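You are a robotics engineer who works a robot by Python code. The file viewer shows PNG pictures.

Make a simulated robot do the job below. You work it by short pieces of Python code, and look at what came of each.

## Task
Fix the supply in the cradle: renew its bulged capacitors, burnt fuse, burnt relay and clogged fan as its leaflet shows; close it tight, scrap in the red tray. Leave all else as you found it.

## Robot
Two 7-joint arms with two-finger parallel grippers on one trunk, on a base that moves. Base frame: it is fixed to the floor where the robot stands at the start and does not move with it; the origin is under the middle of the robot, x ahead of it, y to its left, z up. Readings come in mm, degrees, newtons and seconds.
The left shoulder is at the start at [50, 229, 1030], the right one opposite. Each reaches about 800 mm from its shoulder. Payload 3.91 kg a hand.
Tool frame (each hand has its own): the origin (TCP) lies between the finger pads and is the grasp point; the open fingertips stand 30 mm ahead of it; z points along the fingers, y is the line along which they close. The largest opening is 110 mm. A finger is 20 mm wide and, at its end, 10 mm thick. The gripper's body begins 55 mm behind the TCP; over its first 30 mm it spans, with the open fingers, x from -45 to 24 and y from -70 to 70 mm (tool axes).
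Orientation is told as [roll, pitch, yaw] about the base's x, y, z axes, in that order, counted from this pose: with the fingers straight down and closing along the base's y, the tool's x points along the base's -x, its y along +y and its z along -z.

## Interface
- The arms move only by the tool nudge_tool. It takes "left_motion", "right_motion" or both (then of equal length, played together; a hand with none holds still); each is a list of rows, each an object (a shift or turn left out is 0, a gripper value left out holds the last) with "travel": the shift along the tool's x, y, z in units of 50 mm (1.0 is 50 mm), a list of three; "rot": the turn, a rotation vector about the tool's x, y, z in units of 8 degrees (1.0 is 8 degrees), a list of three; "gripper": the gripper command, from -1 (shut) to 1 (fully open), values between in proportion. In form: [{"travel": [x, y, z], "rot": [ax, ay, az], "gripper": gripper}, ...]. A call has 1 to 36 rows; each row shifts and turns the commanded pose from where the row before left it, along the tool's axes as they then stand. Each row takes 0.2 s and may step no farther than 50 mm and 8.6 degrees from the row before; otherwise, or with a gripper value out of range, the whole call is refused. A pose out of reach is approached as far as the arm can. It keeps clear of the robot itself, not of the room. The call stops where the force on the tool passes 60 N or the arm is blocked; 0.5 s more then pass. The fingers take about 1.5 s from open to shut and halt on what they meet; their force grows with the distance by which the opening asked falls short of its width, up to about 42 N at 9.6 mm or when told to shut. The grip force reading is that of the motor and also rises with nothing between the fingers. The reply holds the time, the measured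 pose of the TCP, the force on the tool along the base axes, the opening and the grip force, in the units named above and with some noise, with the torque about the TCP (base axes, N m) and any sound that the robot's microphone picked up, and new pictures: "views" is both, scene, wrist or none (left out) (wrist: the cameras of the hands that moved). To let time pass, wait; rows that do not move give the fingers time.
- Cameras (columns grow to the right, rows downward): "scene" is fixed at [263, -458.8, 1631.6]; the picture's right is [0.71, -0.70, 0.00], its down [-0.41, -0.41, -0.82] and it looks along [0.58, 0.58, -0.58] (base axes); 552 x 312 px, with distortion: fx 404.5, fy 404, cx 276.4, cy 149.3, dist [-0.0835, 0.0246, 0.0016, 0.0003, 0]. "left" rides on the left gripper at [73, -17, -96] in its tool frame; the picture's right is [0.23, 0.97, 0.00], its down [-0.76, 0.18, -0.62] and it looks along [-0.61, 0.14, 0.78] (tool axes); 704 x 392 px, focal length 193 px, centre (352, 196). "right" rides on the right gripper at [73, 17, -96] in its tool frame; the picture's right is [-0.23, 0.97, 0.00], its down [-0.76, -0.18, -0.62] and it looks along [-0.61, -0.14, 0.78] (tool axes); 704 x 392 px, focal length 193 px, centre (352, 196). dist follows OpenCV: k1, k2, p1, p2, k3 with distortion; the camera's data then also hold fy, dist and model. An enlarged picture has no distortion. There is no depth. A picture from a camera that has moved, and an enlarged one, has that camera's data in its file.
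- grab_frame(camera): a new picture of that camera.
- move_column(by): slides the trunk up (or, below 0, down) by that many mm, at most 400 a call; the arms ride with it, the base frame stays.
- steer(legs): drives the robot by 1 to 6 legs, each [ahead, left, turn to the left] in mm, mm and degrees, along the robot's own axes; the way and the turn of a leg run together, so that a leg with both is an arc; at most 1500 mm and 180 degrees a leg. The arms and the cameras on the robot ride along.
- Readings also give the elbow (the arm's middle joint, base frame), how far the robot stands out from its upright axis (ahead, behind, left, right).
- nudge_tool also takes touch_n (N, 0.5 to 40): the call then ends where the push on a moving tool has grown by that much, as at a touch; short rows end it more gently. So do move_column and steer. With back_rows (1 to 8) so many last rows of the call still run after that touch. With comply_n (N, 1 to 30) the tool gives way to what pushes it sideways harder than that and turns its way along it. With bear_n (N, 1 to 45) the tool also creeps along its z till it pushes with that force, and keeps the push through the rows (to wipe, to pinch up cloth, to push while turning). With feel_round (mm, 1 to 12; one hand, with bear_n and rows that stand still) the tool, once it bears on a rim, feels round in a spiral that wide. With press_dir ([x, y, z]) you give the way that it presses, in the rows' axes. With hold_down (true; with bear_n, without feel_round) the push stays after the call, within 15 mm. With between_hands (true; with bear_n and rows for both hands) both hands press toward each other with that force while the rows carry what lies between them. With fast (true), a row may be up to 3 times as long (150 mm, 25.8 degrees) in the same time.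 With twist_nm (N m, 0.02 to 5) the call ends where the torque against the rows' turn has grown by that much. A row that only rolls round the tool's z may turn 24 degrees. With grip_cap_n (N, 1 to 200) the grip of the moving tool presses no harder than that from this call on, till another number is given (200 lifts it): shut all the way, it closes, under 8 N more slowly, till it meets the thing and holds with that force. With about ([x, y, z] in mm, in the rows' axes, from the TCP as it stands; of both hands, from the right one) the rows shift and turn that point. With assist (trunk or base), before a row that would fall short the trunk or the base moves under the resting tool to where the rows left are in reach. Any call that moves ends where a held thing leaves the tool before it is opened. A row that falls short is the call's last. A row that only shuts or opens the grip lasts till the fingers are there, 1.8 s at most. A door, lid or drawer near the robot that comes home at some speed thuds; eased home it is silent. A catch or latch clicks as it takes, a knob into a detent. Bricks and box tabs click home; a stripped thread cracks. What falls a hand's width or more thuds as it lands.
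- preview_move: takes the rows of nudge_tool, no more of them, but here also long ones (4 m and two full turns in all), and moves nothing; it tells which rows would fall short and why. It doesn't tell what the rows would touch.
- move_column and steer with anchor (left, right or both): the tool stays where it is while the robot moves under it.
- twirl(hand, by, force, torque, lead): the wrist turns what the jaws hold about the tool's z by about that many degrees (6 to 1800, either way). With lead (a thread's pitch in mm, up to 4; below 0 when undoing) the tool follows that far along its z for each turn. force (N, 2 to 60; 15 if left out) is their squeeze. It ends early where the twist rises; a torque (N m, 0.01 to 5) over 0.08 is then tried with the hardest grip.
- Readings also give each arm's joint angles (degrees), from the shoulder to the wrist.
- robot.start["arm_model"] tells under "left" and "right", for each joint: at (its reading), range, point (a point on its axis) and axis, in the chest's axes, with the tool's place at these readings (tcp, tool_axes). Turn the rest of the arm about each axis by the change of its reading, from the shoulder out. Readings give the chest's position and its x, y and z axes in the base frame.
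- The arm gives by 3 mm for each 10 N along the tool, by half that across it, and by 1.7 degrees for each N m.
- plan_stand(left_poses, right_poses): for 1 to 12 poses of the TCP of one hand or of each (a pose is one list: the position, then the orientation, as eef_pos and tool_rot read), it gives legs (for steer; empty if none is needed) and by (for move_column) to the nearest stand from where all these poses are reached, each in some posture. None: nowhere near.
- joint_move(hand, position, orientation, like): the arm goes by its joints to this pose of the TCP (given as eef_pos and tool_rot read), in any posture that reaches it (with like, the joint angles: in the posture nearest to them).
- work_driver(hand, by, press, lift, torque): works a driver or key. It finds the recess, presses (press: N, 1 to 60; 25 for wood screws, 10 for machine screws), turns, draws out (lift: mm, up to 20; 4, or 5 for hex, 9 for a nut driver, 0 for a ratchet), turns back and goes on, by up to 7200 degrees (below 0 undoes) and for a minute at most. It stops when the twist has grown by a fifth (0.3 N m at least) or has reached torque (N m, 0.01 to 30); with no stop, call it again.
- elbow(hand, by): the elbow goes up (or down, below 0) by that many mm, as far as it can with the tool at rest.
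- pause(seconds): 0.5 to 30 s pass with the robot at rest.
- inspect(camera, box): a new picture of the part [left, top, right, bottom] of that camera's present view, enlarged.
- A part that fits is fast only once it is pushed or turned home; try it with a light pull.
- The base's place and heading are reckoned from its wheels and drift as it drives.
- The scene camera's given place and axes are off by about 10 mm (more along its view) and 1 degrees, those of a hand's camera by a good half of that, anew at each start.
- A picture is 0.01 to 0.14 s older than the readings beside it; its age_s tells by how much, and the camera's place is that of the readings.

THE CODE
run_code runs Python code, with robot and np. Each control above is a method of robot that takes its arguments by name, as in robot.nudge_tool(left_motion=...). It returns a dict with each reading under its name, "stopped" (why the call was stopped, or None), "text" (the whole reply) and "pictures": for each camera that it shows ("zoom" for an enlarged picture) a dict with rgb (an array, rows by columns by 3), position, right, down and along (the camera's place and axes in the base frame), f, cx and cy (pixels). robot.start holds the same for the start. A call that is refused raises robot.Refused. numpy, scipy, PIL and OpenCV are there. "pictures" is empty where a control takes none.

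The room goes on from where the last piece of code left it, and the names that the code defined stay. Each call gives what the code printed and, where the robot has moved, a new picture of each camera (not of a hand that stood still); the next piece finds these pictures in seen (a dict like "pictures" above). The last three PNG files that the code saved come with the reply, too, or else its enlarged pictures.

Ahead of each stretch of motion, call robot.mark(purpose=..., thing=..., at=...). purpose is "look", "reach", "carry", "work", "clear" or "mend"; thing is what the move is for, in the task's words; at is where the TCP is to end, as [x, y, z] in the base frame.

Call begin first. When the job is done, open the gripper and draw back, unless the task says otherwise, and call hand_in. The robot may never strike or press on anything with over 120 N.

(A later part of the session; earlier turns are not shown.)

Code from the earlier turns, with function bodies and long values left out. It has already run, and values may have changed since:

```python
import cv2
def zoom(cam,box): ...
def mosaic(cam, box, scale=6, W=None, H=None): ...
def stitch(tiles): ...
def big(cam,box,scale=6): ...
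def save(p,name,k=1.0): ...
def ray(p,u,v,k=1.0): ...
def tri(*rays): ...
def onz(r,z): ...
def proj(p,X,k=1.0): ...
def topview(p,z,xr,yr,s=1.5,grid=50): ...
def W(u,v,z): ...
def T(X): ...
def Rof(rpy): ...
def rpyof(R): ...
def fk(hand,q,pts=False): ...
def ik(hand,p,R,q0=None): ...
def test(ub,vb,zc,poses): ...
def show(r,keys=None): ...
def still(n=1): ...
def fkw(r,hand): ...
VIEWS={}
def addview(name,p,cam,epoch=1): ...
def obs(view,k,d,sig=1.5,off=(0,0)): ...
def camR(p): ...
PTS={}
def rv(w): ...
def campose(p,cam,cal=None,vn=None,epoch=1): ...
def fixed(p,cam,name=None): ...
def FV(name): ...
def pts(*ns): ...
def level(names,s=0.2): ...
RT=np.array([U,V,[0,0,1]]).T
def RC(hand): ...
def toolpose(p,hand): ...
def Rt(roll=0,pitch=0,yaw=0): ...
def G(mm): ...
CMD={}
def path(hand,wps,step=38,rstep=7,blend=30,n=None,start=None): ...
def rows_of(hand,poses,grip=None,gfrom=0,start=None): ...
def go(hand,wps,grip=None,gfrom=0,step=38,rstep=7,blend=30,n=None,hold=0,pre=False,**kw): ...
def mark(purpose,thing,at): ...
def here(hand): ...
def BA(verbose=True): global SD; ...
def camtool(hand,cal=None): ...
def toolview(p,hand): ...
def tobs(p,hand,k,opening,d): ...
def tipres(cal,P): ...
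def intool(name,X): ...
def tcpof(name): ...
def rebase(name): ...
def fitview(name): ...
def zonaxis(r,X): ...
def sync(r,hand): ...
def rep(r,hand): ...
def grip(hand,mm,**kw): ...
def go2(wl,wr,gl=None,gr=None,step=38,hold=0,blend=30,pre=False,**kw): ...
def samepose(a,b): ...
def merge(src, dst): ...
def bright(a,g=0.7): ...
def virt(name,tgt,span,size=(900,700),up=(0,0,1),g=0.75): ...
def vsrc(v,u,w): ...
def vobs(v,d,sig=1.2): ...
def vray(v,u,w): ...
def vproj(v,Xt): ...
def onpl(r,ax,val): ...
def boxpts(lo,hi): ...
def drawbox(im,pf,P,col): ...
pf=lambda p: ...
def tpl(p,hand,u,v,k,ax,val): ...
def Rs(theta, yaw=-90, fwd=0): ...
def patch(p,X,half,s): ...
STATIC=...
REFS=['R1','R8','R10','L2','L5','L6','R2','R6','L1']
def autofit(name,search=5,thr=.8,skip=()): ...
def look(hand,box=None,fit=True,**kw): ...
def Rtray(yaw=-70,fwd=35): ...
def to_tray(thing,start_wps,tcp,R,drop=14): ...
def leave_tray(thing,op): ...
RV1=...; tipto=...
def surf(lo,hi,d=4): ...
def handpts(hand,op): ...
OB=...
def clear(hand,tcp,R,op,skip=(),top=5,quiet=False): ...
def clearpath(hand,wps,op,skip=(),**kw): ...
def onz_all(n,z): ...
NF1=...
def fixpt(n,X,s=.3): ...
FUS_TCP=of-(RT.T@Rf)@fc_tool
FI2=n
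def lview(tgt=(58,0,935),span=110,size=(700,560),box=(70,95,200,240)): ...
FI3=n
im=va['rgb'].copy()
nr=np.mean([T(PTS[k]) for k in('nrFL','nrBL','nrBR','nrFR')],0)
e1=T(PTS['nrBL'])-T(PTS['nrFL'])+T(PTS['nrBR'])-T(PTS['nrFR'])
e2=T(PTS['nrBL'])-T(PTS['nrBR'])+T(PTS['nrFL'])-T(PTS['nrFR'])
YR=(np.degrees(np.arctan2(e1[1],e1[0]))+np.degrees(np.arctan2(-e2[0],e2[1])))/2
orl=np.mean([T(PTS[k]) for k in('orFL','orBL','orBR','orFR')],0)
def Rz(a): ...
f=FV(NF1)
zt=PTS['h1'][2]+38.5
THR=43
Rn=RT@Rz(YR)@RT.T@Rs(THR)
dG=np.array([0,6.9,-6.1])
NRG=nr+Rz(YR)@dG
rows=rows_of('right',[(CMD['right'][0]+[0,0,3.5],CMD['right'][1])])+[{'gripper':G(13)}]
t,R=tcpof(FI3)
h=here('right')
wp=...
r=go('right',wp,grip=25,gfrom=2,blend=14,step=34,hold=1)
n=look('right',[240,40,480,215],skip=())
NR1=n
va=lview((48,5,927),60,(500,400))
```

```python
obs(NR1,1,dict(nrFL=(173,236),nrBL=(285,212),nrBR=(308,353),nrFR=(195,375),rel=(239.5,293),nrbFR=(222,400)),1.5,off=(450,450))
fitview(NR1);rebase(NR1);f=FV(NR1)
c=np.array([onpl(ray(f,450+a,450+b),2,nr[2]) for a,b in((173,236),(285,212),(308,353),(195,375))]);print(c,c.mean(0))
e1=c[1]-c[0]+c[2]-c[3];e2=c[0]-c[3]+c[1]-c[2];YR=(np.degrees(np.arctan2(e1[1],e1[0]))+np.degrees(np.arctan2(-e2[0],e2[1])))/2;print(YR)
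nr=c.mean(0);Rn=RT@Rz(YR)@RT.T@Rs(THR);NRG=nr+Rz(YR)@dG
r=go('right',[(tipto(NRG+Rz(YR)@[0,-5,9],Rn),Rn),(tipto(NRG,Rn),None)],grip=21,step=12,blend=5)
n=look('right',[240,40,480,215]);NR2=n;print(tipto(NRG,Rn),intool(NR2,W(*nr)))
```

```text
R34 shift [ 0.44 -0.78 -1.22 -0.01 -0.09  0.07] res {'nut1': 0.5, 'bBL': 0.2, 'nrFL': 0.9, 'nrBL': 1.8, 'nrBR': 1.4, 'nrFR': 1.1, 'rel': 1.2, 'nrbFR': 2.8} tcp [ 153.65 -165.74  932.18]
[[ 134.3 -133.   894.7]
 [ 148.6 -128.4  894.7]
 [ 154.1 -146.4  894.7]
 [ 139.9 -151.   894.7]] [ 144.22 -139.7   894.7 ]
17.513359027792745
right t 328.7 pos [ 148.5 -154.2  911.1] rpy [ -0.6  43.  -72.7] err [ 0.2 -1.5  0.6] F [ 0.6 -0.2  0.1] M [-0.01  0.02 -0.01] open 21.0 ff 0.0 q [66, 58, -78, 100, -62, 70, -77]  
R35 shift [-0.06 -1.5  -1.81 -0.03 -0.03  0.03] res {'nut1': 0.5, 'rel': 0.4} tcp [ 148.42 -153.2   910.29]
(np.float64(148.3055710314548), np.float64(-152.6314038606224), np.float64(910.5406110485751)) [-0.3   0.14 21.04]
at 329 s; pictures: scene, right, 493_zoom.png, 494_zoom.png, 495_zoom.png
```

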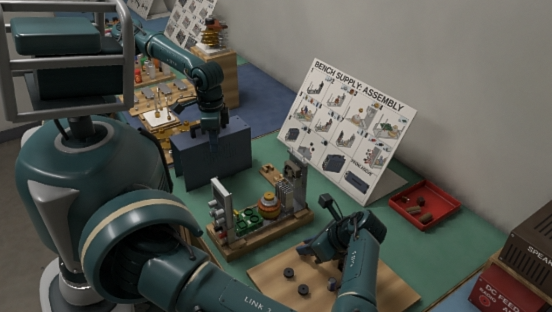

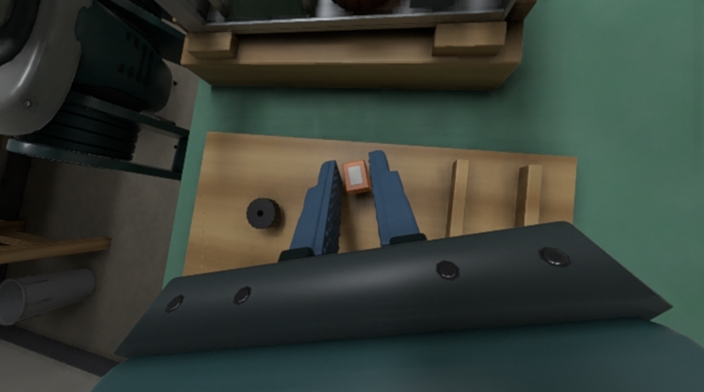

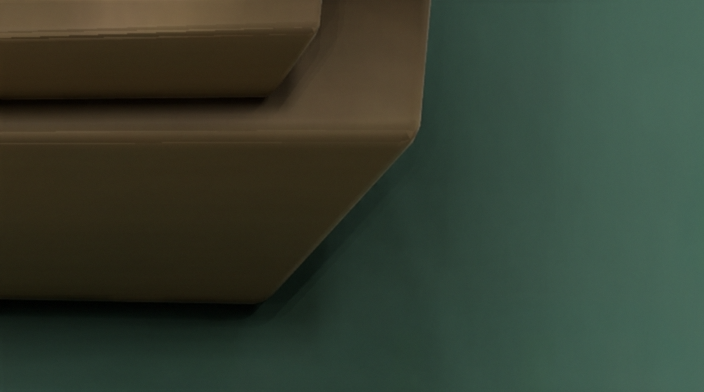

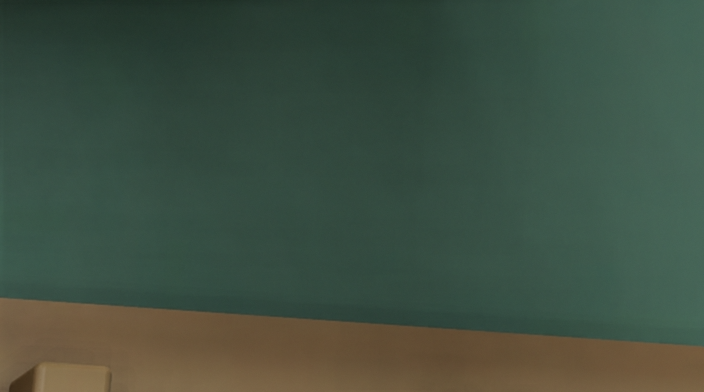

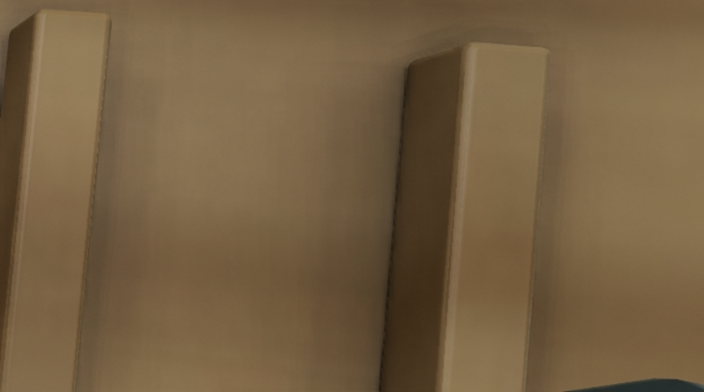

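```python
rebase(NR2);r=grip('right',0);STATIC.pop('rel',None);OB.pop('nrel')
rc_tool=intool(NR2,W(*nr));rc_tool[1]=0
Rr0=Rs(THR);REL_TCP=orl-(RT.T@Rr0)@rc_tool;print(REL_TCP)
mark("carry","new relay to its socket",REL_TCP)
h=here('right');wp=[(h+[0,0,50],None),((70,-110,1000),Rr0),(REL_TCP+[0,-12,34],None),(REL_TCP+[0,0,11],None)]
clearpath('right',wp,14,blend=12)
r=go('right',wp,blend=12,step=32,hold=2)
n=look('right');RI1=n;print(intool(n,W(*orl)),rc_tool)
va=lview((45,-14,930),50,(500,500));im=va['rgb'].copy()
drawbox(im,lambda p:vproj(va,p),boxpts(orl+[-7.4,-9.15,-21.7+11],orl+[7.4,9.15,11]),(0,255,255));save(im,'b.png')
f=FV(RI1);im=bright(f['rgb'],.75).copy();drawbox(im,lambda p:proj(f,W(*p)),boxpts(orl+[-7.4,-9.15,10.9],orl+[7.4,9.15,11]),(0,255,255));save(im[480:850,500:900],'a.png',1.2)
```

```text
right t 329.3 pos [ 148.3 -154.   911.1] rpy [ -0.5  43.1 -73.3] err [-0.1 -0.8  0.8] F [0.2 0.4 0.2] M [0.04 0.01 0.02] open 13.7 ff 42.1 q [66, 58, -78, 100, -62, 70, -76]  
[ 44.8  -27.88 952.47]
path [((9.5, 'finger-1', 'postR'), 6), ((9.5, 'finger-1', 'postR'), 7), ((16.2, 'finger-1', 'postR'), 5)]
right t 331.6 pos [ 44.4 -27.9 965.3] rpy [ -0.1  43.  -90.5] err [-0.4  0.   1.8] F [ 0.4 -0.   0.2] M [-0.04 -0.02  0.01] open 13.7 ff 41.6 q [72, 55, -84, 135, -93, 49, -15]  
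R36 shift [ 0.24 -0.74  0.23  0.   -0.02  0.03] res {'mL': 0.6, 'smL': 0.6, 'pegFL': 0.7, 'pegBL': 1.1, 'pegBR': 1.2, 'ringL': 3.2, 'ringR': 0.9} tcp [ 44.99 -27.62 963.55]
[-8.07 -0.29 28.96] [-0.3   0.   21.04]
Lnow shift [ 0.47  0.03  0.42 -0.07 -0.01  0.07] res {'mR': 0.6, 'mL': 0.1, 'smR': 1.9, 'smL': 0.1, 'sm1': 0.1, 'pegFL': 0.2, 'pegBL': 0.3, 'pegBR': 1.2, 'pegFR': 0.5, 'cap1': 0.8} tcp [  84.34  199.42 1030.86]
at 332 s; pictures: scene, right, b.png, a.png
```

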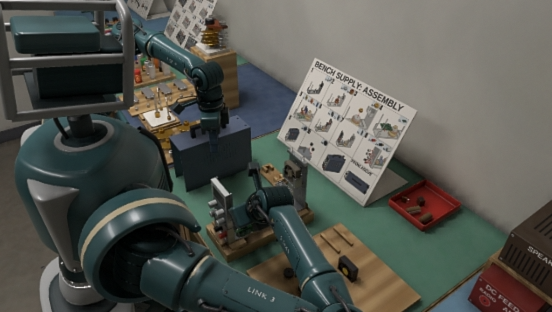

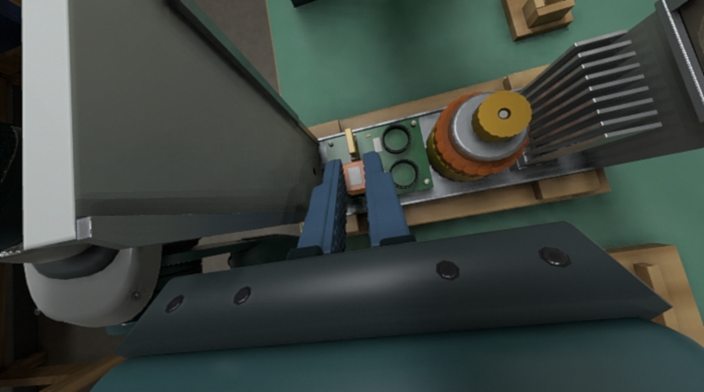

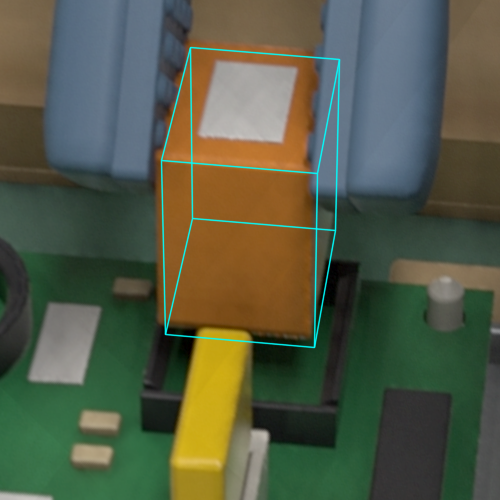

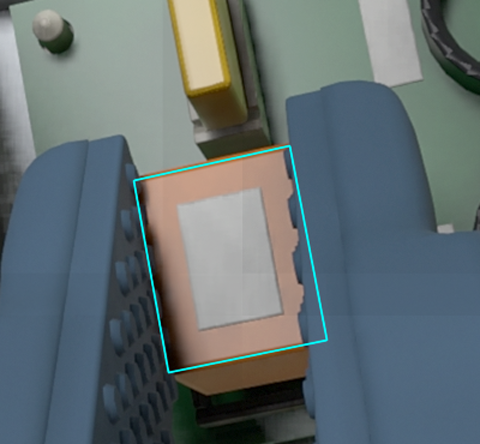

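```python
rebase(RI1);Rc=CMD['right'][1]
mark("work","press the new relay into its socket",REL_TCP)
r=go('right',[(REL_TCP+[-0.15,0.1,8],None),(REL_TCP+[-0.15,0.1,-4],None)],step=2.5,blend=0,touch_n=14)
n=look('right');RI2=n
va=lview((45,-14,926),50,(450,450));im=va['rgb'].copy()
drawbox(im,lambda p:vproj(va,p),boxpts(orl+[-7.4,-9.15,-21.7],orl+[7.4,9.15,0]),(0,255,255));save(im,'b.png')
```

```text
right t 333.4 pos [ 43.4 -26.6 953.6] rpy [ -0.1  43.3 -90.5] err [-1.3  1.1  5.1] F [-0.5 -1.9 13.4] M [-0.01  0.17  0.  ] open 13.7 ff 41.5 q [70, 55, -85, 135, -95, 48, -16]  ['heard: snap']
R37 shift [-0.77  0.27  0.68  0.04  0.02  0.01] res {'mL': 0.8, 'smL': 0.4, 'pegFL': 0.7, 'pegBL': 0.7, 'pegBR': 1.0, 'ringL': 2.7, 'ringR': 0.9} tcp [ 44.5  -27.74 951.98]
Lnow shift [ 0.61 -0.25  0.51 -0.02 -0.    0.04] res {'mR': 1.3, 'mL': 0.2, 'smL': 0.1, 'sm1': 0.2, 'pegFL': 0.1, 'pegBL': 0.3, 'pegBR': 1.2} tcp [  84.03  199.24 1030.94]
at 333 s; pictures: scene, right, b.png
```

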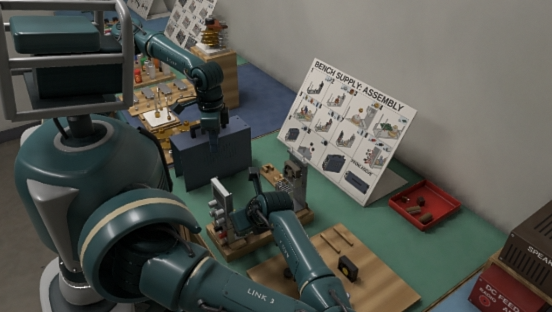

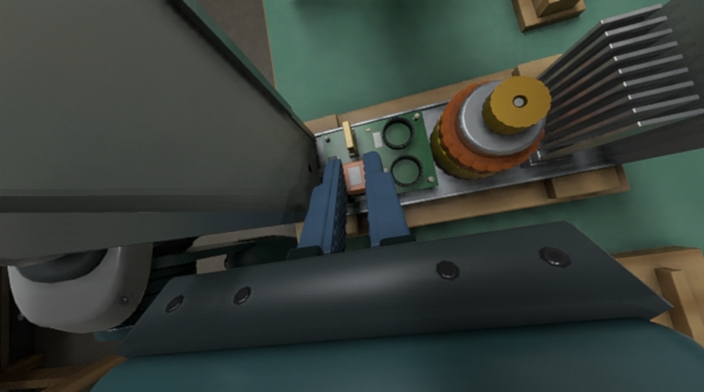

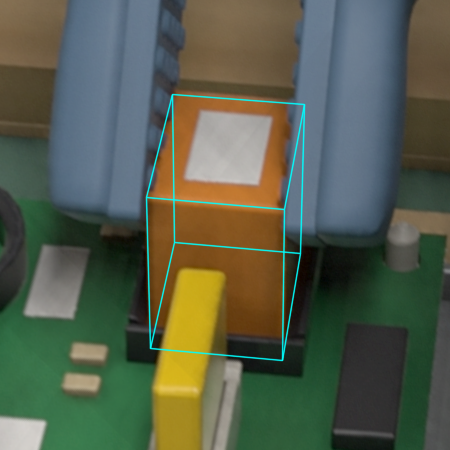

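```python
def release(hand,name,op,up=3.5):
    rows=rows_of(hand,[(CMD[hand][0]+[0,0,up],CMD[hand][1])])+[{'gripper':G(op)}]
    r=robot.nudge_tool(**{hand+'_motion':rows});CMD[hand][0]=tcpof(name)[0]+[0,0,0.3];rep(r,hand);return r
h=here('right');mark("clear","new relay",h+[0,-22,30]);release('right',RI2,22)
OB['relay']=((37.3,-23,920),(52.3,-4.6,937))
c1=T(PTS['cap1']);c2=T(PTS['cap2']);h=here('right')
wp=[(h+[0,-22,30],None),((62,-125,1010),Rs(32)),((c1[0],c1[1],990),Rs(0)),((c1[0],c1[1],c1[2]+42),None)]
clearpath('right',wp,24,blend=14)
mark("reach","first new capacitor",(c1[0],c1[1],c1[2]+16))
r=go('right',wp,blend=14,step=36,hold=1)
n=look('right',[240,40,480,215]);NC1=n
vv=virt(n,(135.3,-254.5,899.5),30,(400,400),up=(1,0,0));vw=virt('R8',(135.3,-299.5,899.5),30,(400,400),up=(1,0,0));vx=virt('R10',(79.5,14.7,952),30,(400,400),up=(1,0,0))
save(np.hstack([topview(FV(n),899.5,[W(135.3,-254.5,0)[0]-15,W(135.3,-254.5,0)[0]+15],[W(135.3,-254.5,0)[1]-15,W(135.3,-254.5,0)[1]+15],13.34,0)[:400,:400]*0+vv['rgb'],vw['rgb'],vx['rgb']]),'a.png')
```

```text
right t 334.1 pos [ 43.2 -27.4 952.5] rpy [  0.4  43.  -90.1] err [-1.3  0.4  0.2] F [-0.  -0.3  0.3] M [ 0.   -0.02  0.01] open 21.6 ff 0.1 q [70, 55, -85, 135, -96, 48, -15]  
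path [((4.2, 'finger-1', 'postR'), 0), ((12.0, 'finger1', 'ncap1'), 10), ((12.9, 'finger-1', 'postR'), 1)]
right t 336.8 pos [ 135.7 -252.5  941.9] rpy [  0.   -0.2 -89.6] err [0.4 2.  0.4] F [-0.3  0.   0.7] M [-0.03 -0.01  0.04] open 21.6 ff 0.1 q [82, 64, -86, 116, -95, 89, -39]  
R38 shift [ 0.26  0.18  0.46 -0.01  0.    0.04] res {'nut2': 0.5, 'h2': 0.8} tcp [ 137.36 -252.52  941.92]
at 337 s; pictures: scene, right, a.png
```

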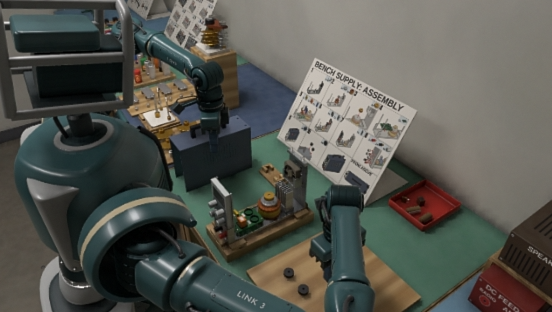

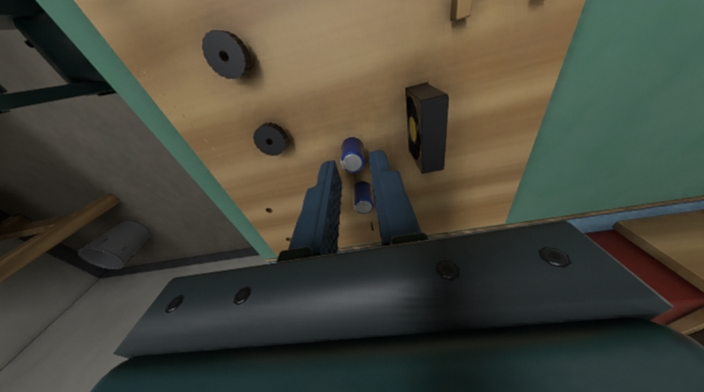

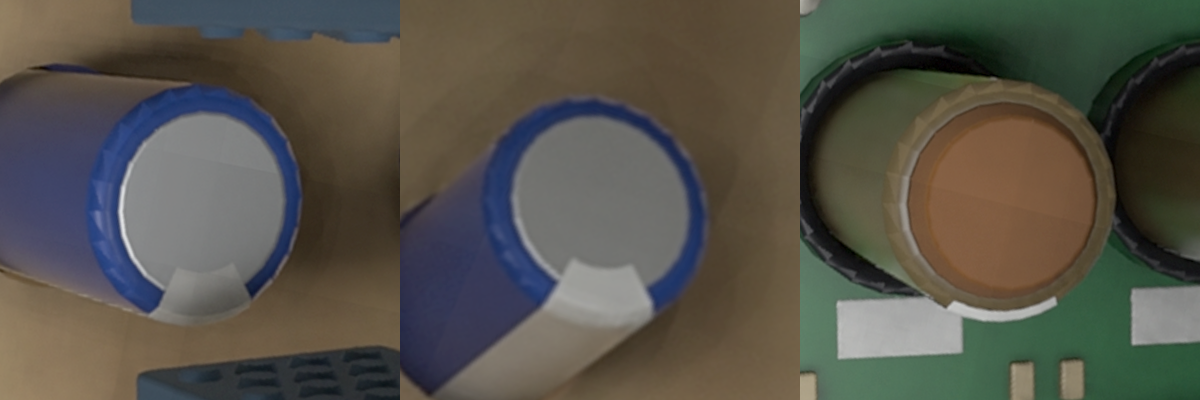

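```python
vobs(vv,dict(cap1=(202,202)));fitview(NC1);rebase(NC1);REFS.append(NC1)
r=go('right',[((c1[0],c1[1],c1[2]+26),Rs(0)),((c1[0],c1[1],c1[2]+16),None)],step=12,blend=4)
r=grip('right',0)
def captool(p,u,v,k=1,off=(0,0),z=16): return tpl(p,'right',u/k+off[0],v/k+off[1],1,2,z)
n=look('right',[240,40,480,215],skip=('cap1',));NC2=n;print('cap in tool',intool(n,PTS['cap1']))
tv=toolview(VIEWS[n]['p'],'right');im=bright(tv['rgb'],.7).copy()
def circ(im,pf,c,r,col,ax=(0,1)):
    a=np.linspace(0,2*np.pi,60);P=np.tile(np.array(c,float),(60,1));P[:,ax[0]]+=r*np.cos(a);P[:,ax[1]]+=r*np.sin(a)
    cv2.polylines(im,[np.array([pf(p)*16 for p in P]).round().astype(np.int32)],True,col,1,cv2.LINE_AA,4)
circ(im,lambda p:proj(tv,p),(0,0,16),6.4,(255,0,0));save(im[700:950,550:850],'a.png',1.5)
```

```text
R38 shift [ 0.38  0.28  0.5  -0.01  0.02  0.06] res {'nut2': 0.5, 'h2': 0.8, 'cap1': 0.4} tcp [ 137.46 -252.4   941.96]
right t 337.9 pos [ 134.6 -255.   916.3] rpy [ -0.1  -0.2 -90.6] err [-0.7 -0.5  0.8] F [-0.2  0.6  0.1] M [-0.03  0.    0.02] open 21.6 ff 0.1 q [79, 64, -87, 116, -98, 86, -39]  
right t 338.5 pos [ 134.6 -254.9  916.4] rpy [  0.   -0.2 -90.6] err [-0.7 -0.4  0.9] F [ 0.1 -0.2  0.5] M [0.02 0.01 0.02] open 16.0 ff 41.2 q [79, 64, -87, 116, -98, 86, -39]  
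R39 too few landmarks ['nut2']
cap in tool [ 0.85 -0.05 15.66]
at 339 s; pictures: scene, right, a.png
```

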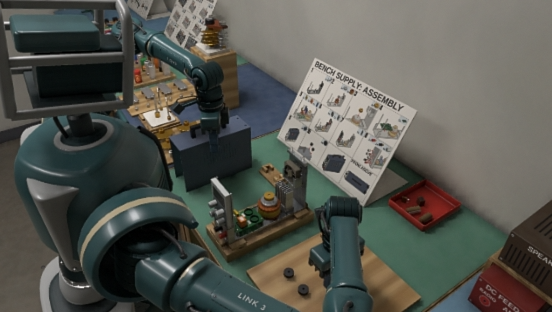

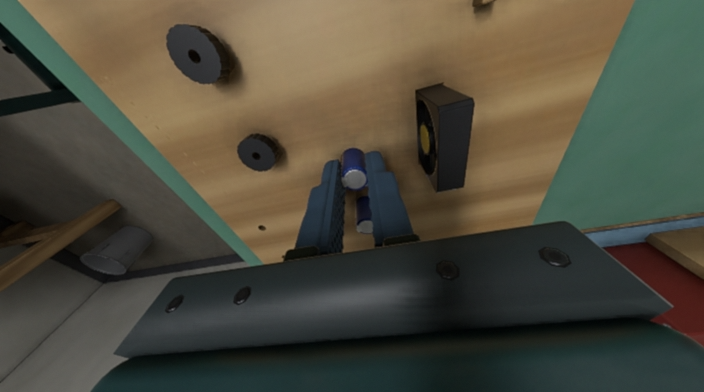

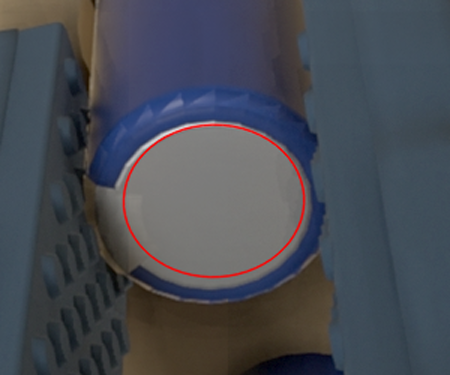

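```python
OB.pop('ncap1');STATIC.pop('cap1')
ocl=T(PTS['ocL']);ocr=T(PTS['ocR']);f=FV(RV1);zr=PTS['mL'][2]+5
rL=onpl(ray(f,652.5,286,.7),2,zr);rR=onpl(ray(f,681.5,415.5,.7),2,zr);print(ocl,ocr,rL,rR)
PTS['ringL']=W(*rL);PTS['ringR']=W(*rR)
SL=np.array([79.7,14.6]);SR=np.array([79.8,-14.4])
def cap_over(S_,thing):
    mark("carry",thing,(*S_,968));h=here('right')
    wp=[((h[0],h[1],990),None),((88,-110,1040),None),((*S_,1030),None),((*S_,979),None)]
    clearpath('right',wp,16,blend=20)
    r=go('right',wp,blend=20,step=36,hold=2)
    n=look('right',skip=('ringL','ringR'))
    va=lview((80,S_[1],925),45,(450,450));im=va['rgb'].copy();z=T(tcpof(n)[0])[2]-53
    circ(im,lambda p:vproj(va,p),(*S_,z+1.2),8.5,(255,0,0));circ(im,lambda p:vproj(va,p),(*S_,zr),10.2,(0,255,255))
    vb=virt(n,(80,S_[1],925),45,(450,450));im2=vb['rgb'].copy()
    circ(im2,lambda p:vproj(vb,p),(*S_,z+1.2),8.5,(255,0,0));circ(im2,lambda p:vproj(vb,p),(*S_,zr),10.2,(0,255,255))
    save(np.hstack([im,im2]),'a.png');return n
CI1=cap_over(SL,"first new capacitor to the left socket")
```

```text
[ 79.41  14.92 954.56] [ 79.68 -14.14 954.29] [ 79.7  14.4 920.1] [ 79.9 -14.6 920.1]
path [((7.5, 'finger1', 'trafo'), 11), ((10.4, 'body', 'postL'), 10), ((25.7, 'body', 'postL'), 9)]
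right t 341.6 pos [ 80.5  14.3 978.2] rpy [  0.4   0.  -90.5] err [ 0.8 -0.3 -0.8] F [-0.5  0.1 -0.9] M [ 0.01 -0.01 -0.01] open 16.0 ff 42.3 q [90, 19, -88, 114, -90, 92, 5]  
R40 shift [-0.55  0.84 -0.77  0.03  0.01  0.  ] res {'mL': 0.2, 'smL': 0.2, 'pegFL': 0.2, 'pegBL': 0.1, 'tstud': 0.2} tcp [ 80.65  13.83 977.22]
Lnow shift [ 0.43  0.02  0.43 -0.07 -0.02  0.06] res {'mR': 0.3, 'mL': 0.1, 'smR': 0.3, 'smL': 0.1, 'sm1': 0.1, 'pegFL': 0.2, 'pegBL': 0.0, 'pegFR': 0.2, 'nut1': 0.4, 'nut2': 0.4} tcp [  84.29  199.4  1030.87]
at 342 s; pictures: scene, right, a.png
```

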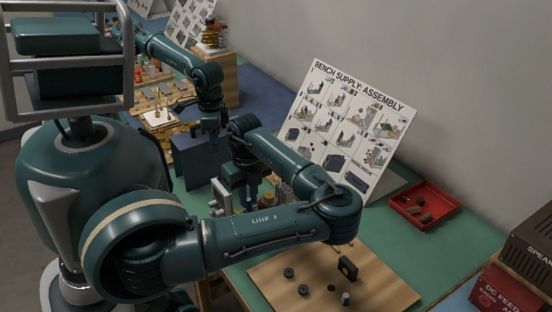

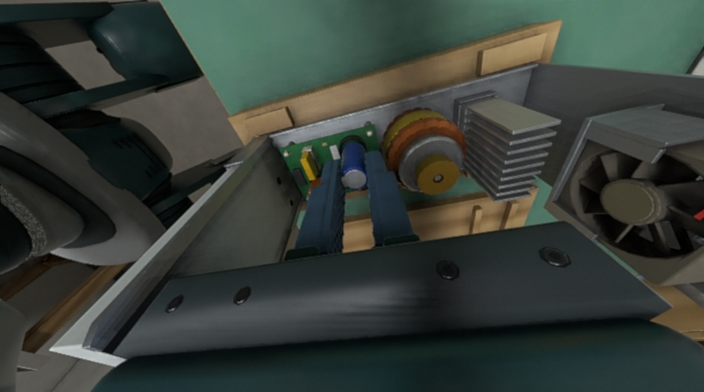

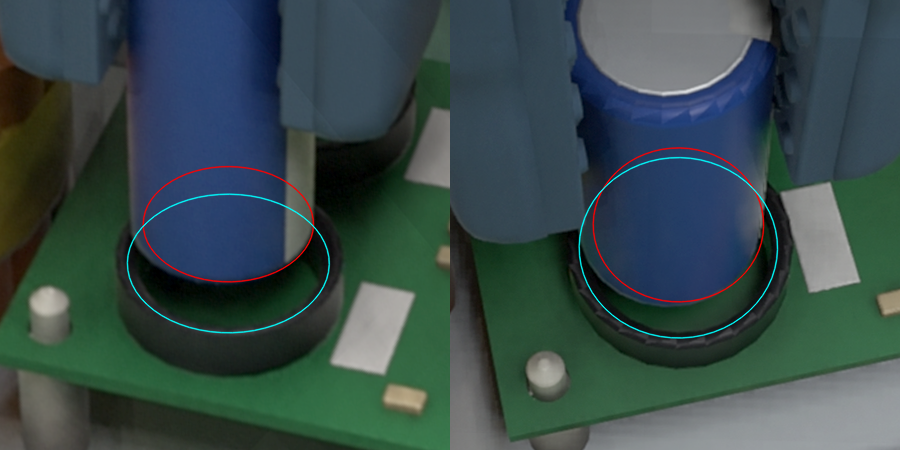

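```python
def cap_press(n,d,thing):
    rebase(n);h=here('right');p=h+[d[0],d[1],0]
    mark("work",thing,(p[0],p[1],968))
    r=go('right',[((p[0],p[1],h[2]-1.5),None),((p[0],p[1],963.5),None)],step=2.5,blend=0,touch_n=14)
    n=look('right',skip=('ringL','ringR'))
    save(lview((70,0,930),75,(500,450)),'a.png');return n,r
CI2,r=cap_press(CI1,(-0.8,0.45),"press the first new capacitor home")
```

```text
right t 343.2 pos [ 79.7  15.  969. ] rpy [  0.4   0.  -90.5] err [-0.1  0.7  5.5] F [-1.3  2.5  7.1] M [-0.08  0.03 -0.02] open 16.0 ff 41.9 q [89, 19, -89, 114, -91, 91, 5]  ['heard: snap']
R41 shift [-1.18  1.2  -0.83  0.04  0.01 -0.03] res {'smL': 0.2, 'pegFL': 0.1, 'pegBL': 0.0, 'tstud': 0.2} tcp [ 79.55  14.26 968.27]
Lnow shift [ 0.58 -0.    0.49 -0.06 -0.03  0.04] res {'mR': 1.3, 'mL': 0.2, 'smR': 0.2, 'smL': 0.2, 'sm1': 0.2, 'pegFL': 0.3, 'pegBL': 0.2, 'pegFR': 0.2, 'nut1': 0.5} tcp [  84.03  199.79 1030.98]
at 343 s; pictures: scene, right, a.png
```

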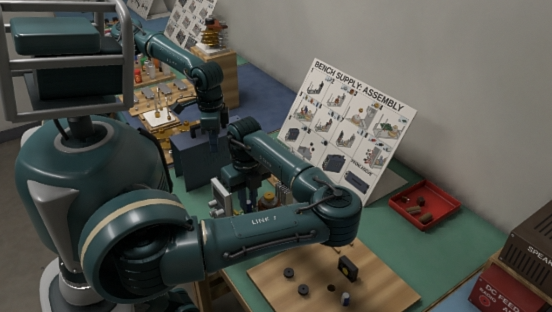

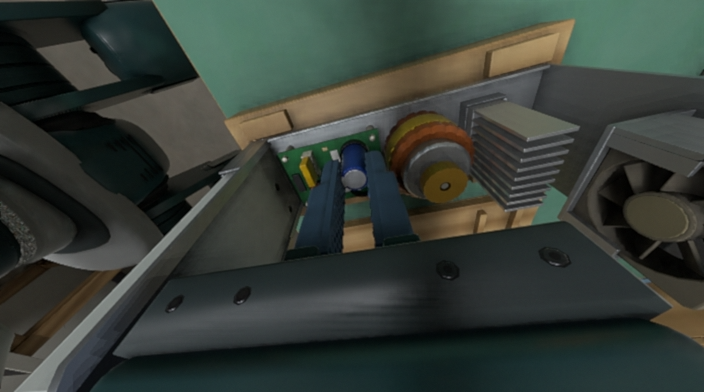

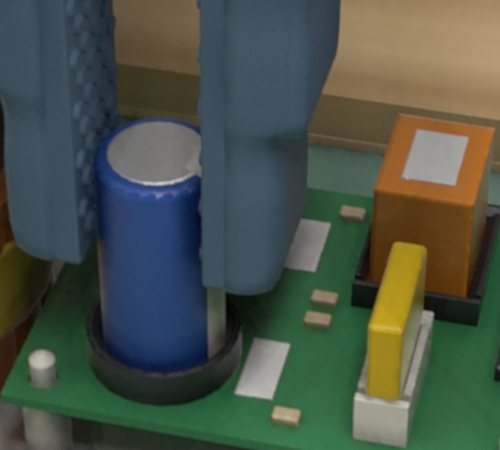

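```python
h=here('right');mark("clear","first new capacitor",(h[0],h[1],1020));release('right',CI2,22,up=4)
OB['capL']=((71,6,920),(88.2,23,952.3));h=here('right')
wp=[((h[0],h[1],1020),Rs(0)),((88,-110,1030),None),((c2[0],c2[1],985),None),((c2[0],c2[1],c2[2]+42),None)]
clearpath('right',wp,22,blend=20)
mark("reach","second new capacitor",(c2[0],c2[1],c2[2]+16))
r=go('right',wp,blend=20,step=38,hold=1)
n=look('right',[190,0,480,215]);NC3=n
vv=virt(n,c2,30,(400,400),up=(1,0,0));save(vv,'a.png')
```

```text
right t 343.9 pos [ 79.7  14.6 970.2] rpy [  0.2  -0.1 -90.4] err [0.1 0.4 1.6] F [-0.4  1.  -0.1] M [-0.01  0.03  0.03] open 22.4 ff 0.0 q [89, 19, -89, 114, -91, 91, 5]  
path [((6.0, 'finger-1', 'capL'), 0), ((11.9, 'finger1', 'ncap2'), 11), ((23.3, 'finger1', 'ncap2'), 10)]
right t 346.9 pos [ 134.8 -300.5  943. ] rpy [ -0.1   0.2 -89.6] err [-0.5 -1.1  1.4] F [ 0.2  0.4 -0.6] M [ 0.   -0.06  0.  ] open 22.4 ff 0.0 q [82, 71, -85, 114, -94, 88, -48]  
R42 shift [ 0.54  0.01 -0.11  0.04 -0.1  -0.07] res {'nut2': 0.6, 'h1': 1.0, 'h2': 1.0, 'bFR': 0.8, 'cap2': 1.3} tcp [ 136.32 -300.24  942.23]
at 347 s; pictures: scene, right, a.png
```

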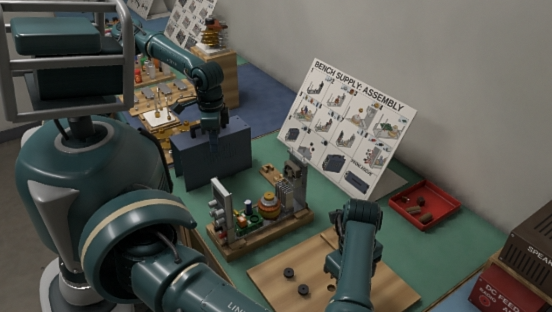

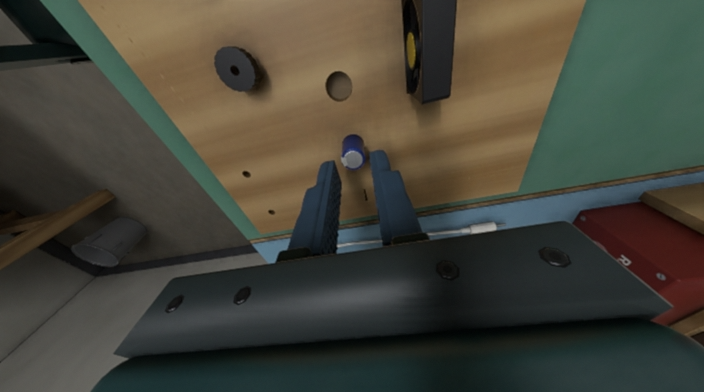

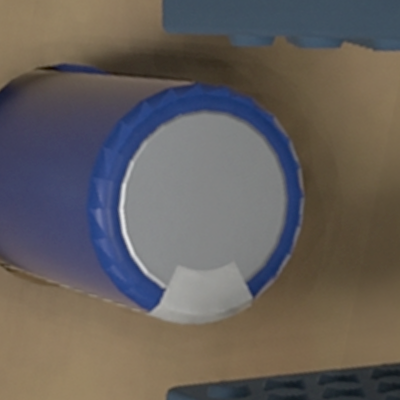

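```python
vobs(vv,dict(cap2=(204,201)),.8);fitview(NC3);rebase(NC3)
r=go('right',[((c2[0],c2[1],c2[2]+26),Rs(0)),((c2[0],c2[1],c2[2]+16),None)],step=12,blend=4)
r=grip('right',0)
P=big('right',[300,150,410,210]);tv=toolview(P,'right');im=bright(tv['rgb'],.7).copy();circ(im,lambda p:proj(tv,p),(0,0,16),6.4,(255,0,0));save(im[80:330,200:480],'b.png',1.2)
OB.pop('ncap2');STATIC.pop('cap2')
CI3=cap_over(SR,"second new capacitor to the right socket")
```

```text
R42 shift [ 0.73  0.24 -0.47  0.03 -0.01 -0.01] res {'nut2': 0.2, 'h1': 0.8, 'h2': 1.3, 'bFR': 0.7, 'cap2': 0.4} tcp [ 136.4  -300.05  941.93]
right t 348.0 pos [ 135.8 -298.7  916.4] rpy [ -0.3  -0.2 -90.2] err [0.6 0.7 0.8] F [ 0.  -1.1 -0.8] M [-0.04  0.   -0.01] open 22.4 ff 0.1 q [78, 70, -87, 113, -97, 84, -47]  
right t 348.6 pos [ 134.9 -297.7  915.8] rpy [ -0.1  -0.5 -90.1] err [-0.3  1.8  0.2] F [-1.3 -0.1 -1. ] M [0.03 0.08 0.01] open 16.6 ff 42.1 q [78, 70, -87, 113, -97, 84, -47]  
path [((7.4, 'finger1', 'trafo'), 12), ((10.5, 'body', 'postR'), 11), ((23.7, 'body', 'postR'), 10)]
right t 351.7 pos [ 79.2 -11.4 978.8] rpy [  0.1  -0.5 -90.1] err [-0.6  3.  -0.2] F [-0.   0.7 -0.2] M [0.03 0.02 0.  ] open 16.6 ff 42.1 q [89, 24, -87, 117, -90, 94, 3]  
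R43 shift [ 0.85  0.76 -0.12  0.04 -0.05 -0.06] res {'mR': 0.4, 'mL': 0.3, 'smL': 0.3, 'sm1': 0.3, 'pegFL': 0.6, 'pegBL': 0.3, 'pegFR': 0.6, 'tstud': 0.3} tcp [ 79.82 -12.62 978.08]
Lnow shift [ 0.43  0.09  0.43 -0.07 -0.02  0.06] res {'mR': 0.0, 'mL': 0.0, 'smR': 0.4, 'smL': 0.1, 'sm1': 0.0, 'pegFL': 0.1, 'pegBL': 0.0, 'pegFR': 0.2, 'nut1': 0.4, 'nut2': 0.4} tcp [  84.28  199.46 1030.86]
at 352 s; pictures: scene, right, b.png, a.png
```

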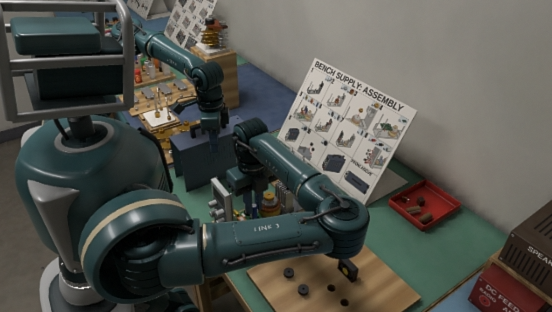

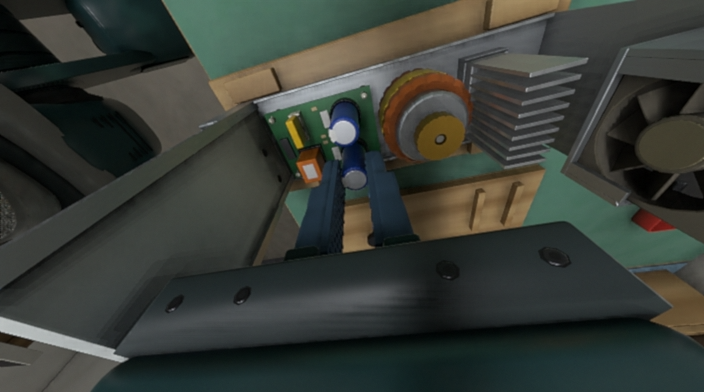

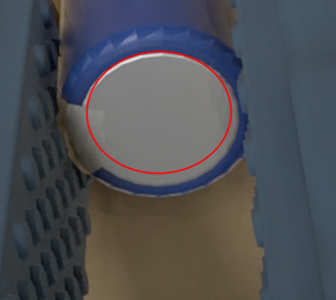

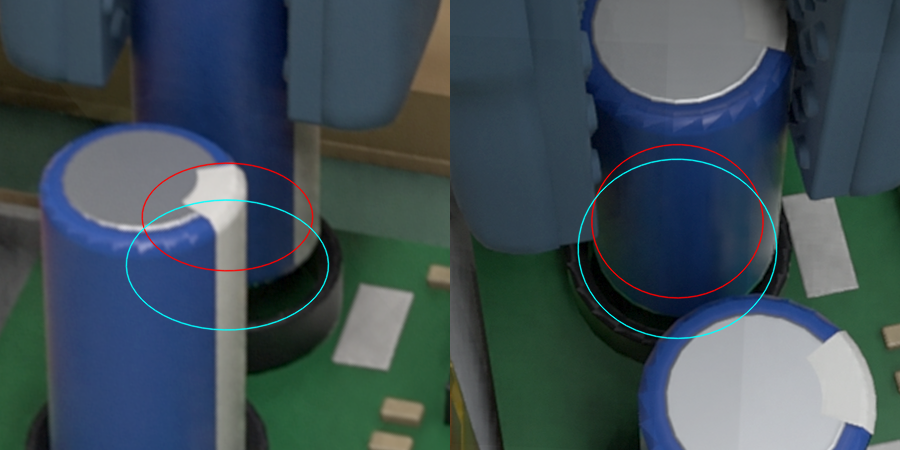

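```python
CI4,r=cap_press(CI3,(0.0,-1.35),"press the second new capacitor home")
```

```text
right t 353.5 pos [ 79.3 -14.  968.7] rpy [  0.1  -0.4 -90. ] err [-0.6 -0.   5.2] F [-2.2  0.9 12.3] M [ 0.02  0.05 -0.03] open 16.6 ff 41.9 q [88, 24, -88, 117, -91, 93, 3]  ['heard: snap']
R44 shift [ 0.46  0.56 -0.41  0.03 -0.04 -0.04] res {'mL': 0.5, 'smL': 0.5, 'sm1': 1.7, 'pegFL': 0.6, 'pegBL': 0.2, 'tstud': 0.3} tcp [ 79.96 -13.99 968.37]
Lnow shift [-0.47 -0.51 -0.23  0.06 -0.01 -0.  ] res {'mR': 0.3, 'mL': 0.2, 'smR': 0.3, 'smL': 0.1, 'sm1': 0.1, 'pegFL': 0.2, 'pegBL': 0.4, 'pegFR': 0.2, 'nut1': 0.2, 'nut2': 0.3} tcp [  83.56  199.74 1030.76]
at 354 s; pictures: scene, right, a.png
```

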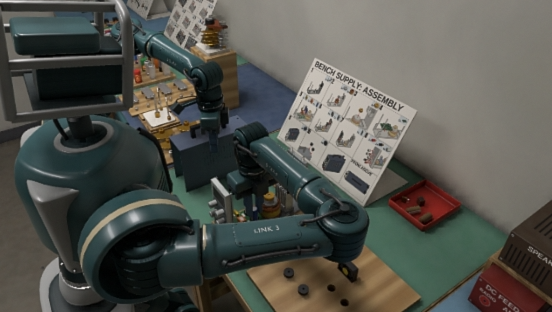

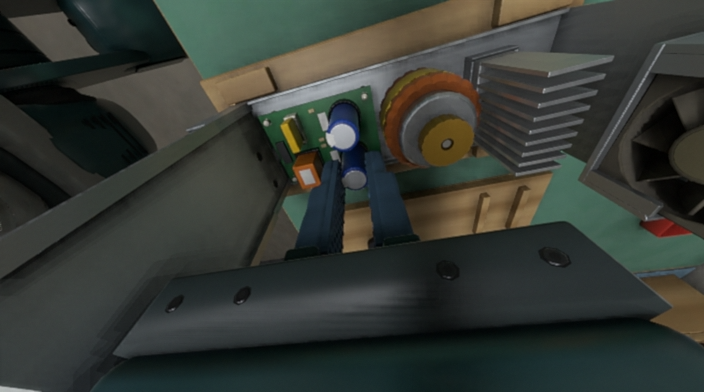

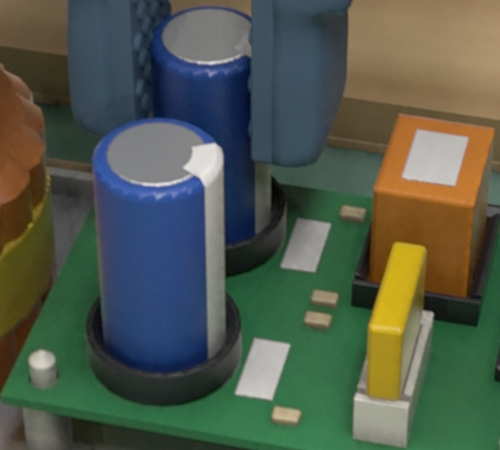

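```python
h=here('right');mark("clear","second new capacitor",(h[0],h[1],1020));release('right',CI4,22,up=4)
OB['capR']=((71.3,-23,920),(88.4,-6,952.3));OB['ofan']=((195.7,-24.2,977),(210.6,24.2,1025.7));h=here('right')
RF=Rs(0,0,8);FANG=np.array([199,0,1009.5])
wp=[((h[0],h[1],1025),None),((135,-5,1075),Rs(0,-40,4)),(tipto(FANG+[-14,0,32],RF),RF)]
clearpath('right',wp,58,blend=15,skip=('capR','capL','trafo','relay','tnut'));clear('right',tipto(FANG,RF),RF,57)
mark("reach","clogged fan",tipto(FANG,RF))
r=go('right',wp,grip=58,gfrom=3,blend=15,step=34,hold=1)
n=look('right',[240,0,480,240]);FN1=n
save(bright(VIEWS[n]['p']['rgb'],.75),'a.png',.5)
save(lview((60,0,930),100,(550,450)),'b.png')
```

```text
right t 354.2 pos [ 80.6 -13.6 967.8] rpy [  0.   -0.4 -90. ] err [ 0.6  0.4 -0.9] F [-0.1 -0.9  0.8] M [-0.01  0.03  0.  ] open 22.8 ff 0.1 q [88, 24, -88, 118, -91, 93, 2]  
path [((10.4, 'body', 'postR'), 0), ((15.6, 'finger-1', 'ledge'), 15), ((16.7, 'finger1', 'ledge'), 14)]
[(4.3, 'finger-1', 'ofan'), (4.3, 'finger1', 'ofan'), (5.5, 'finger-1', 'pocket'), (5.5, 'finger1', 'pocket'), (5.7, 'finger-1', 'ledge')]
right t 357.8 pos [ 181.9   -0.6 1071. ] rpy [ 0.1 -7.8  0. ] err [ 1.  -0.6 -0.2] F [ 0.1  0.6 -0.7] M [-0.03 -0.02  0.01] open 58.4 ff 0.1 q [98, 19, -82, 97, -88, 98, -103]  
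R45 shift [-0.32  0.2   0.29 -0.   -0.06 -0.1 ] res {'tstud': 0.6, 'stFR': 0.7, 'stFL': 0.4} tcp [ 182.94   -1.3  1068.38]
Lnow shift [-0.07  0.09 -0.98  0.06 -0.02  0.02] res {'mR': 0.2, 'mL': 0.2, 'smR': 0.4, 'smL': 0.1, 'sm1': 0.0, 'pegFL': 0.4, 'pegBL': 0.2, 'pegFR': 0.3, 'nut1': 0.4} tcp [  84.32  199.86 1030.99]
at 358 s; pictures: scene, right, a.png, b.png
```

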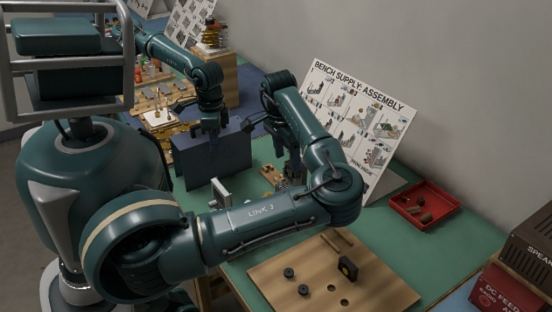

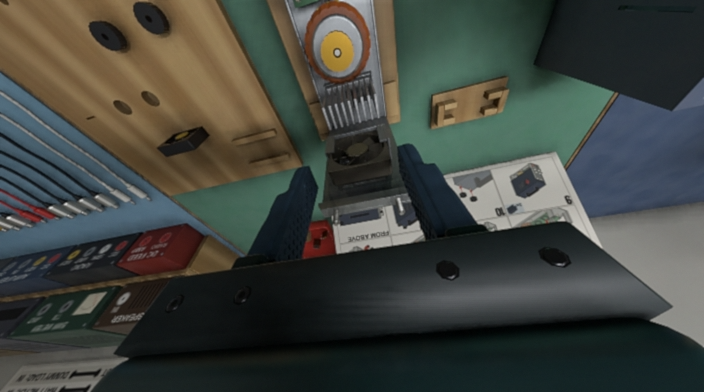

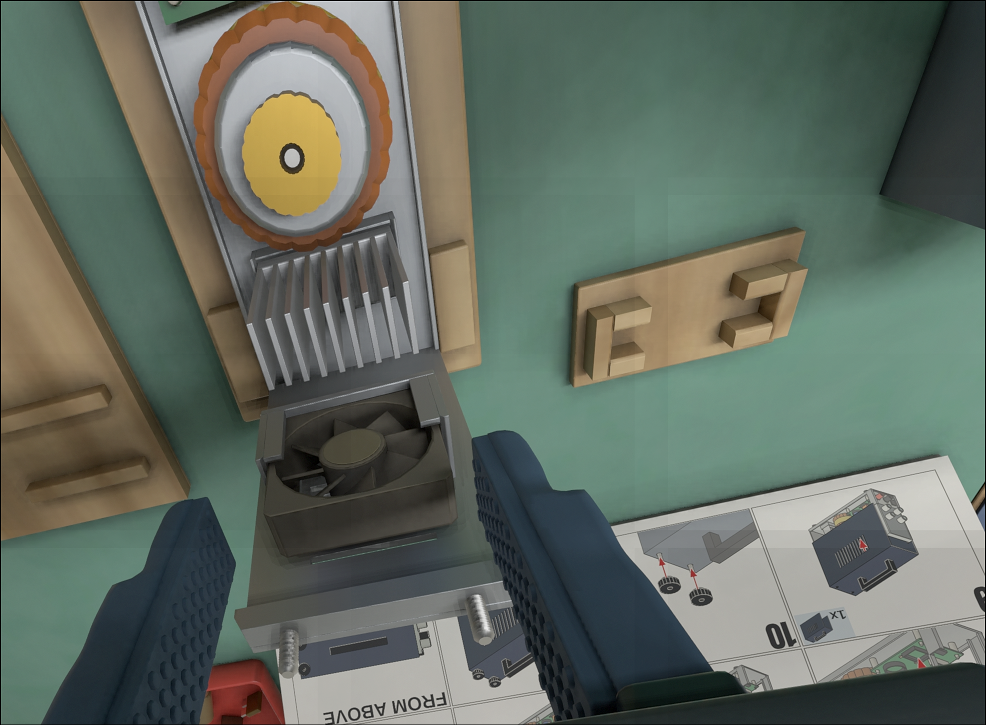

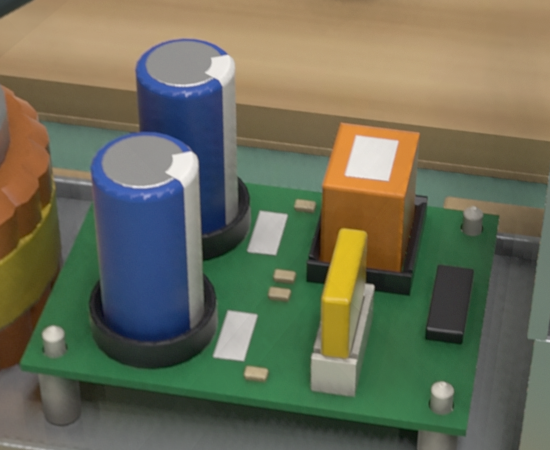

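```python
obs(FN1,.5,dict(tstud=(292,158),stFR=(577,287),stFL=(805,232),studR=(288,672),studL=(486,637),ohub=(351,450),lfL=(947,456),bBL=(187,498)),1.0)
fitview(FN1);REFS.append(FN1)
f=FV(FN1);im=bright(f['rgb'],.6).copy()
drawbox(im,lambda p:proj(f,W(*p)),boxpts((195.7,-24.2,1025.6),(210.6,24.2,1025.7)),(255,0,0))
drawbox(im,lambda p:proj(f,W(*p)),boxpts((211,-39,1049),(223,39,1049.1)),(0,255,255))
save(im[720:1380,440:1060],'a.png',1.2)
```

```text
R45 shift [-0.19  0.04  1.27 -0.01  0.   -0.07] res {'tstud': 1.6, 'stFR': 1.0, 'stFL': 2.0, 'studR': 0.5, 'studL': 3.1, 'ohub': 2.5, 'lfL': 1.1, 'bBL': 0.5} tcp [ 183.02   -1.41 1069.28]
at 358 s; pictures: a.png
```

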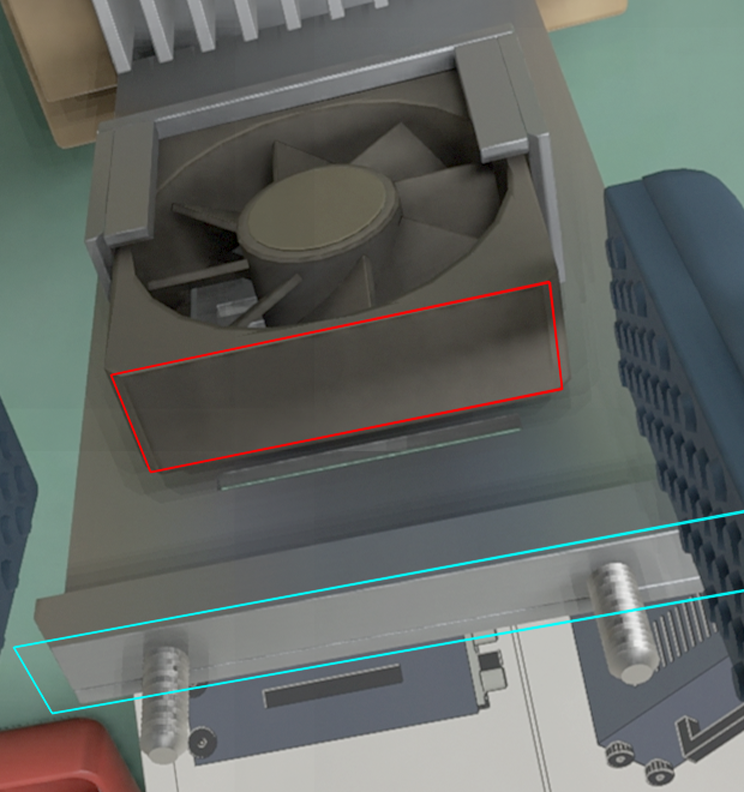

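```python
rebase(FN1);FANG=np.array([198.8,0.1,1009.5])
r=go('right',[(tipto(FANG+[-3,0,12],RF),RF),(tipto(FANG,RF),None)],step=12,blend=6,touch_n=5)
if not r['stopped']:
    r=grip('right',0)
    STATIC.update(studR=3,studL=3)
    n=look('right',[240,0,480,240]);FN2=n
    save(bright(VIEWS[n]['p']['rgb'][720:1380,400:1100],.6),'a.png',.8)
```

```text
right t 359.6 pos [ 193.6   -0.9 1038.1] rpy [-0.2 -8.  -0.1] err [-1.  -1.  -1.1] F [0.3 1.  0. ] M [ 0.03  0.04 -0.02] open 58.4 ff 0.2 q [95, 19, -84, 96, -92, 96, -104]  
right t 360.7 pos [ 193.5   -0.8 1038.2] rpy [-0.2 -8.1  0. ] err [-1.1 -0.9 -1. ] F [-0.8  0.3  0.4] M [-0.04 -0.02  0.  ] open 48.5 ff 41.5 q [95, 19, -84, 96, -92, 96, -104]  
R46 shift [-0.29  0.77  0.8  -0.06 -0.07  0.  ] res {'tstud': 0.5, 'bBL': 1.3, 'stFR': 0.2, 'stFL': 0.2} tcp [ 194.12    0.11 1039.01]
at 361 s; pictures: scene, right, a.png
```

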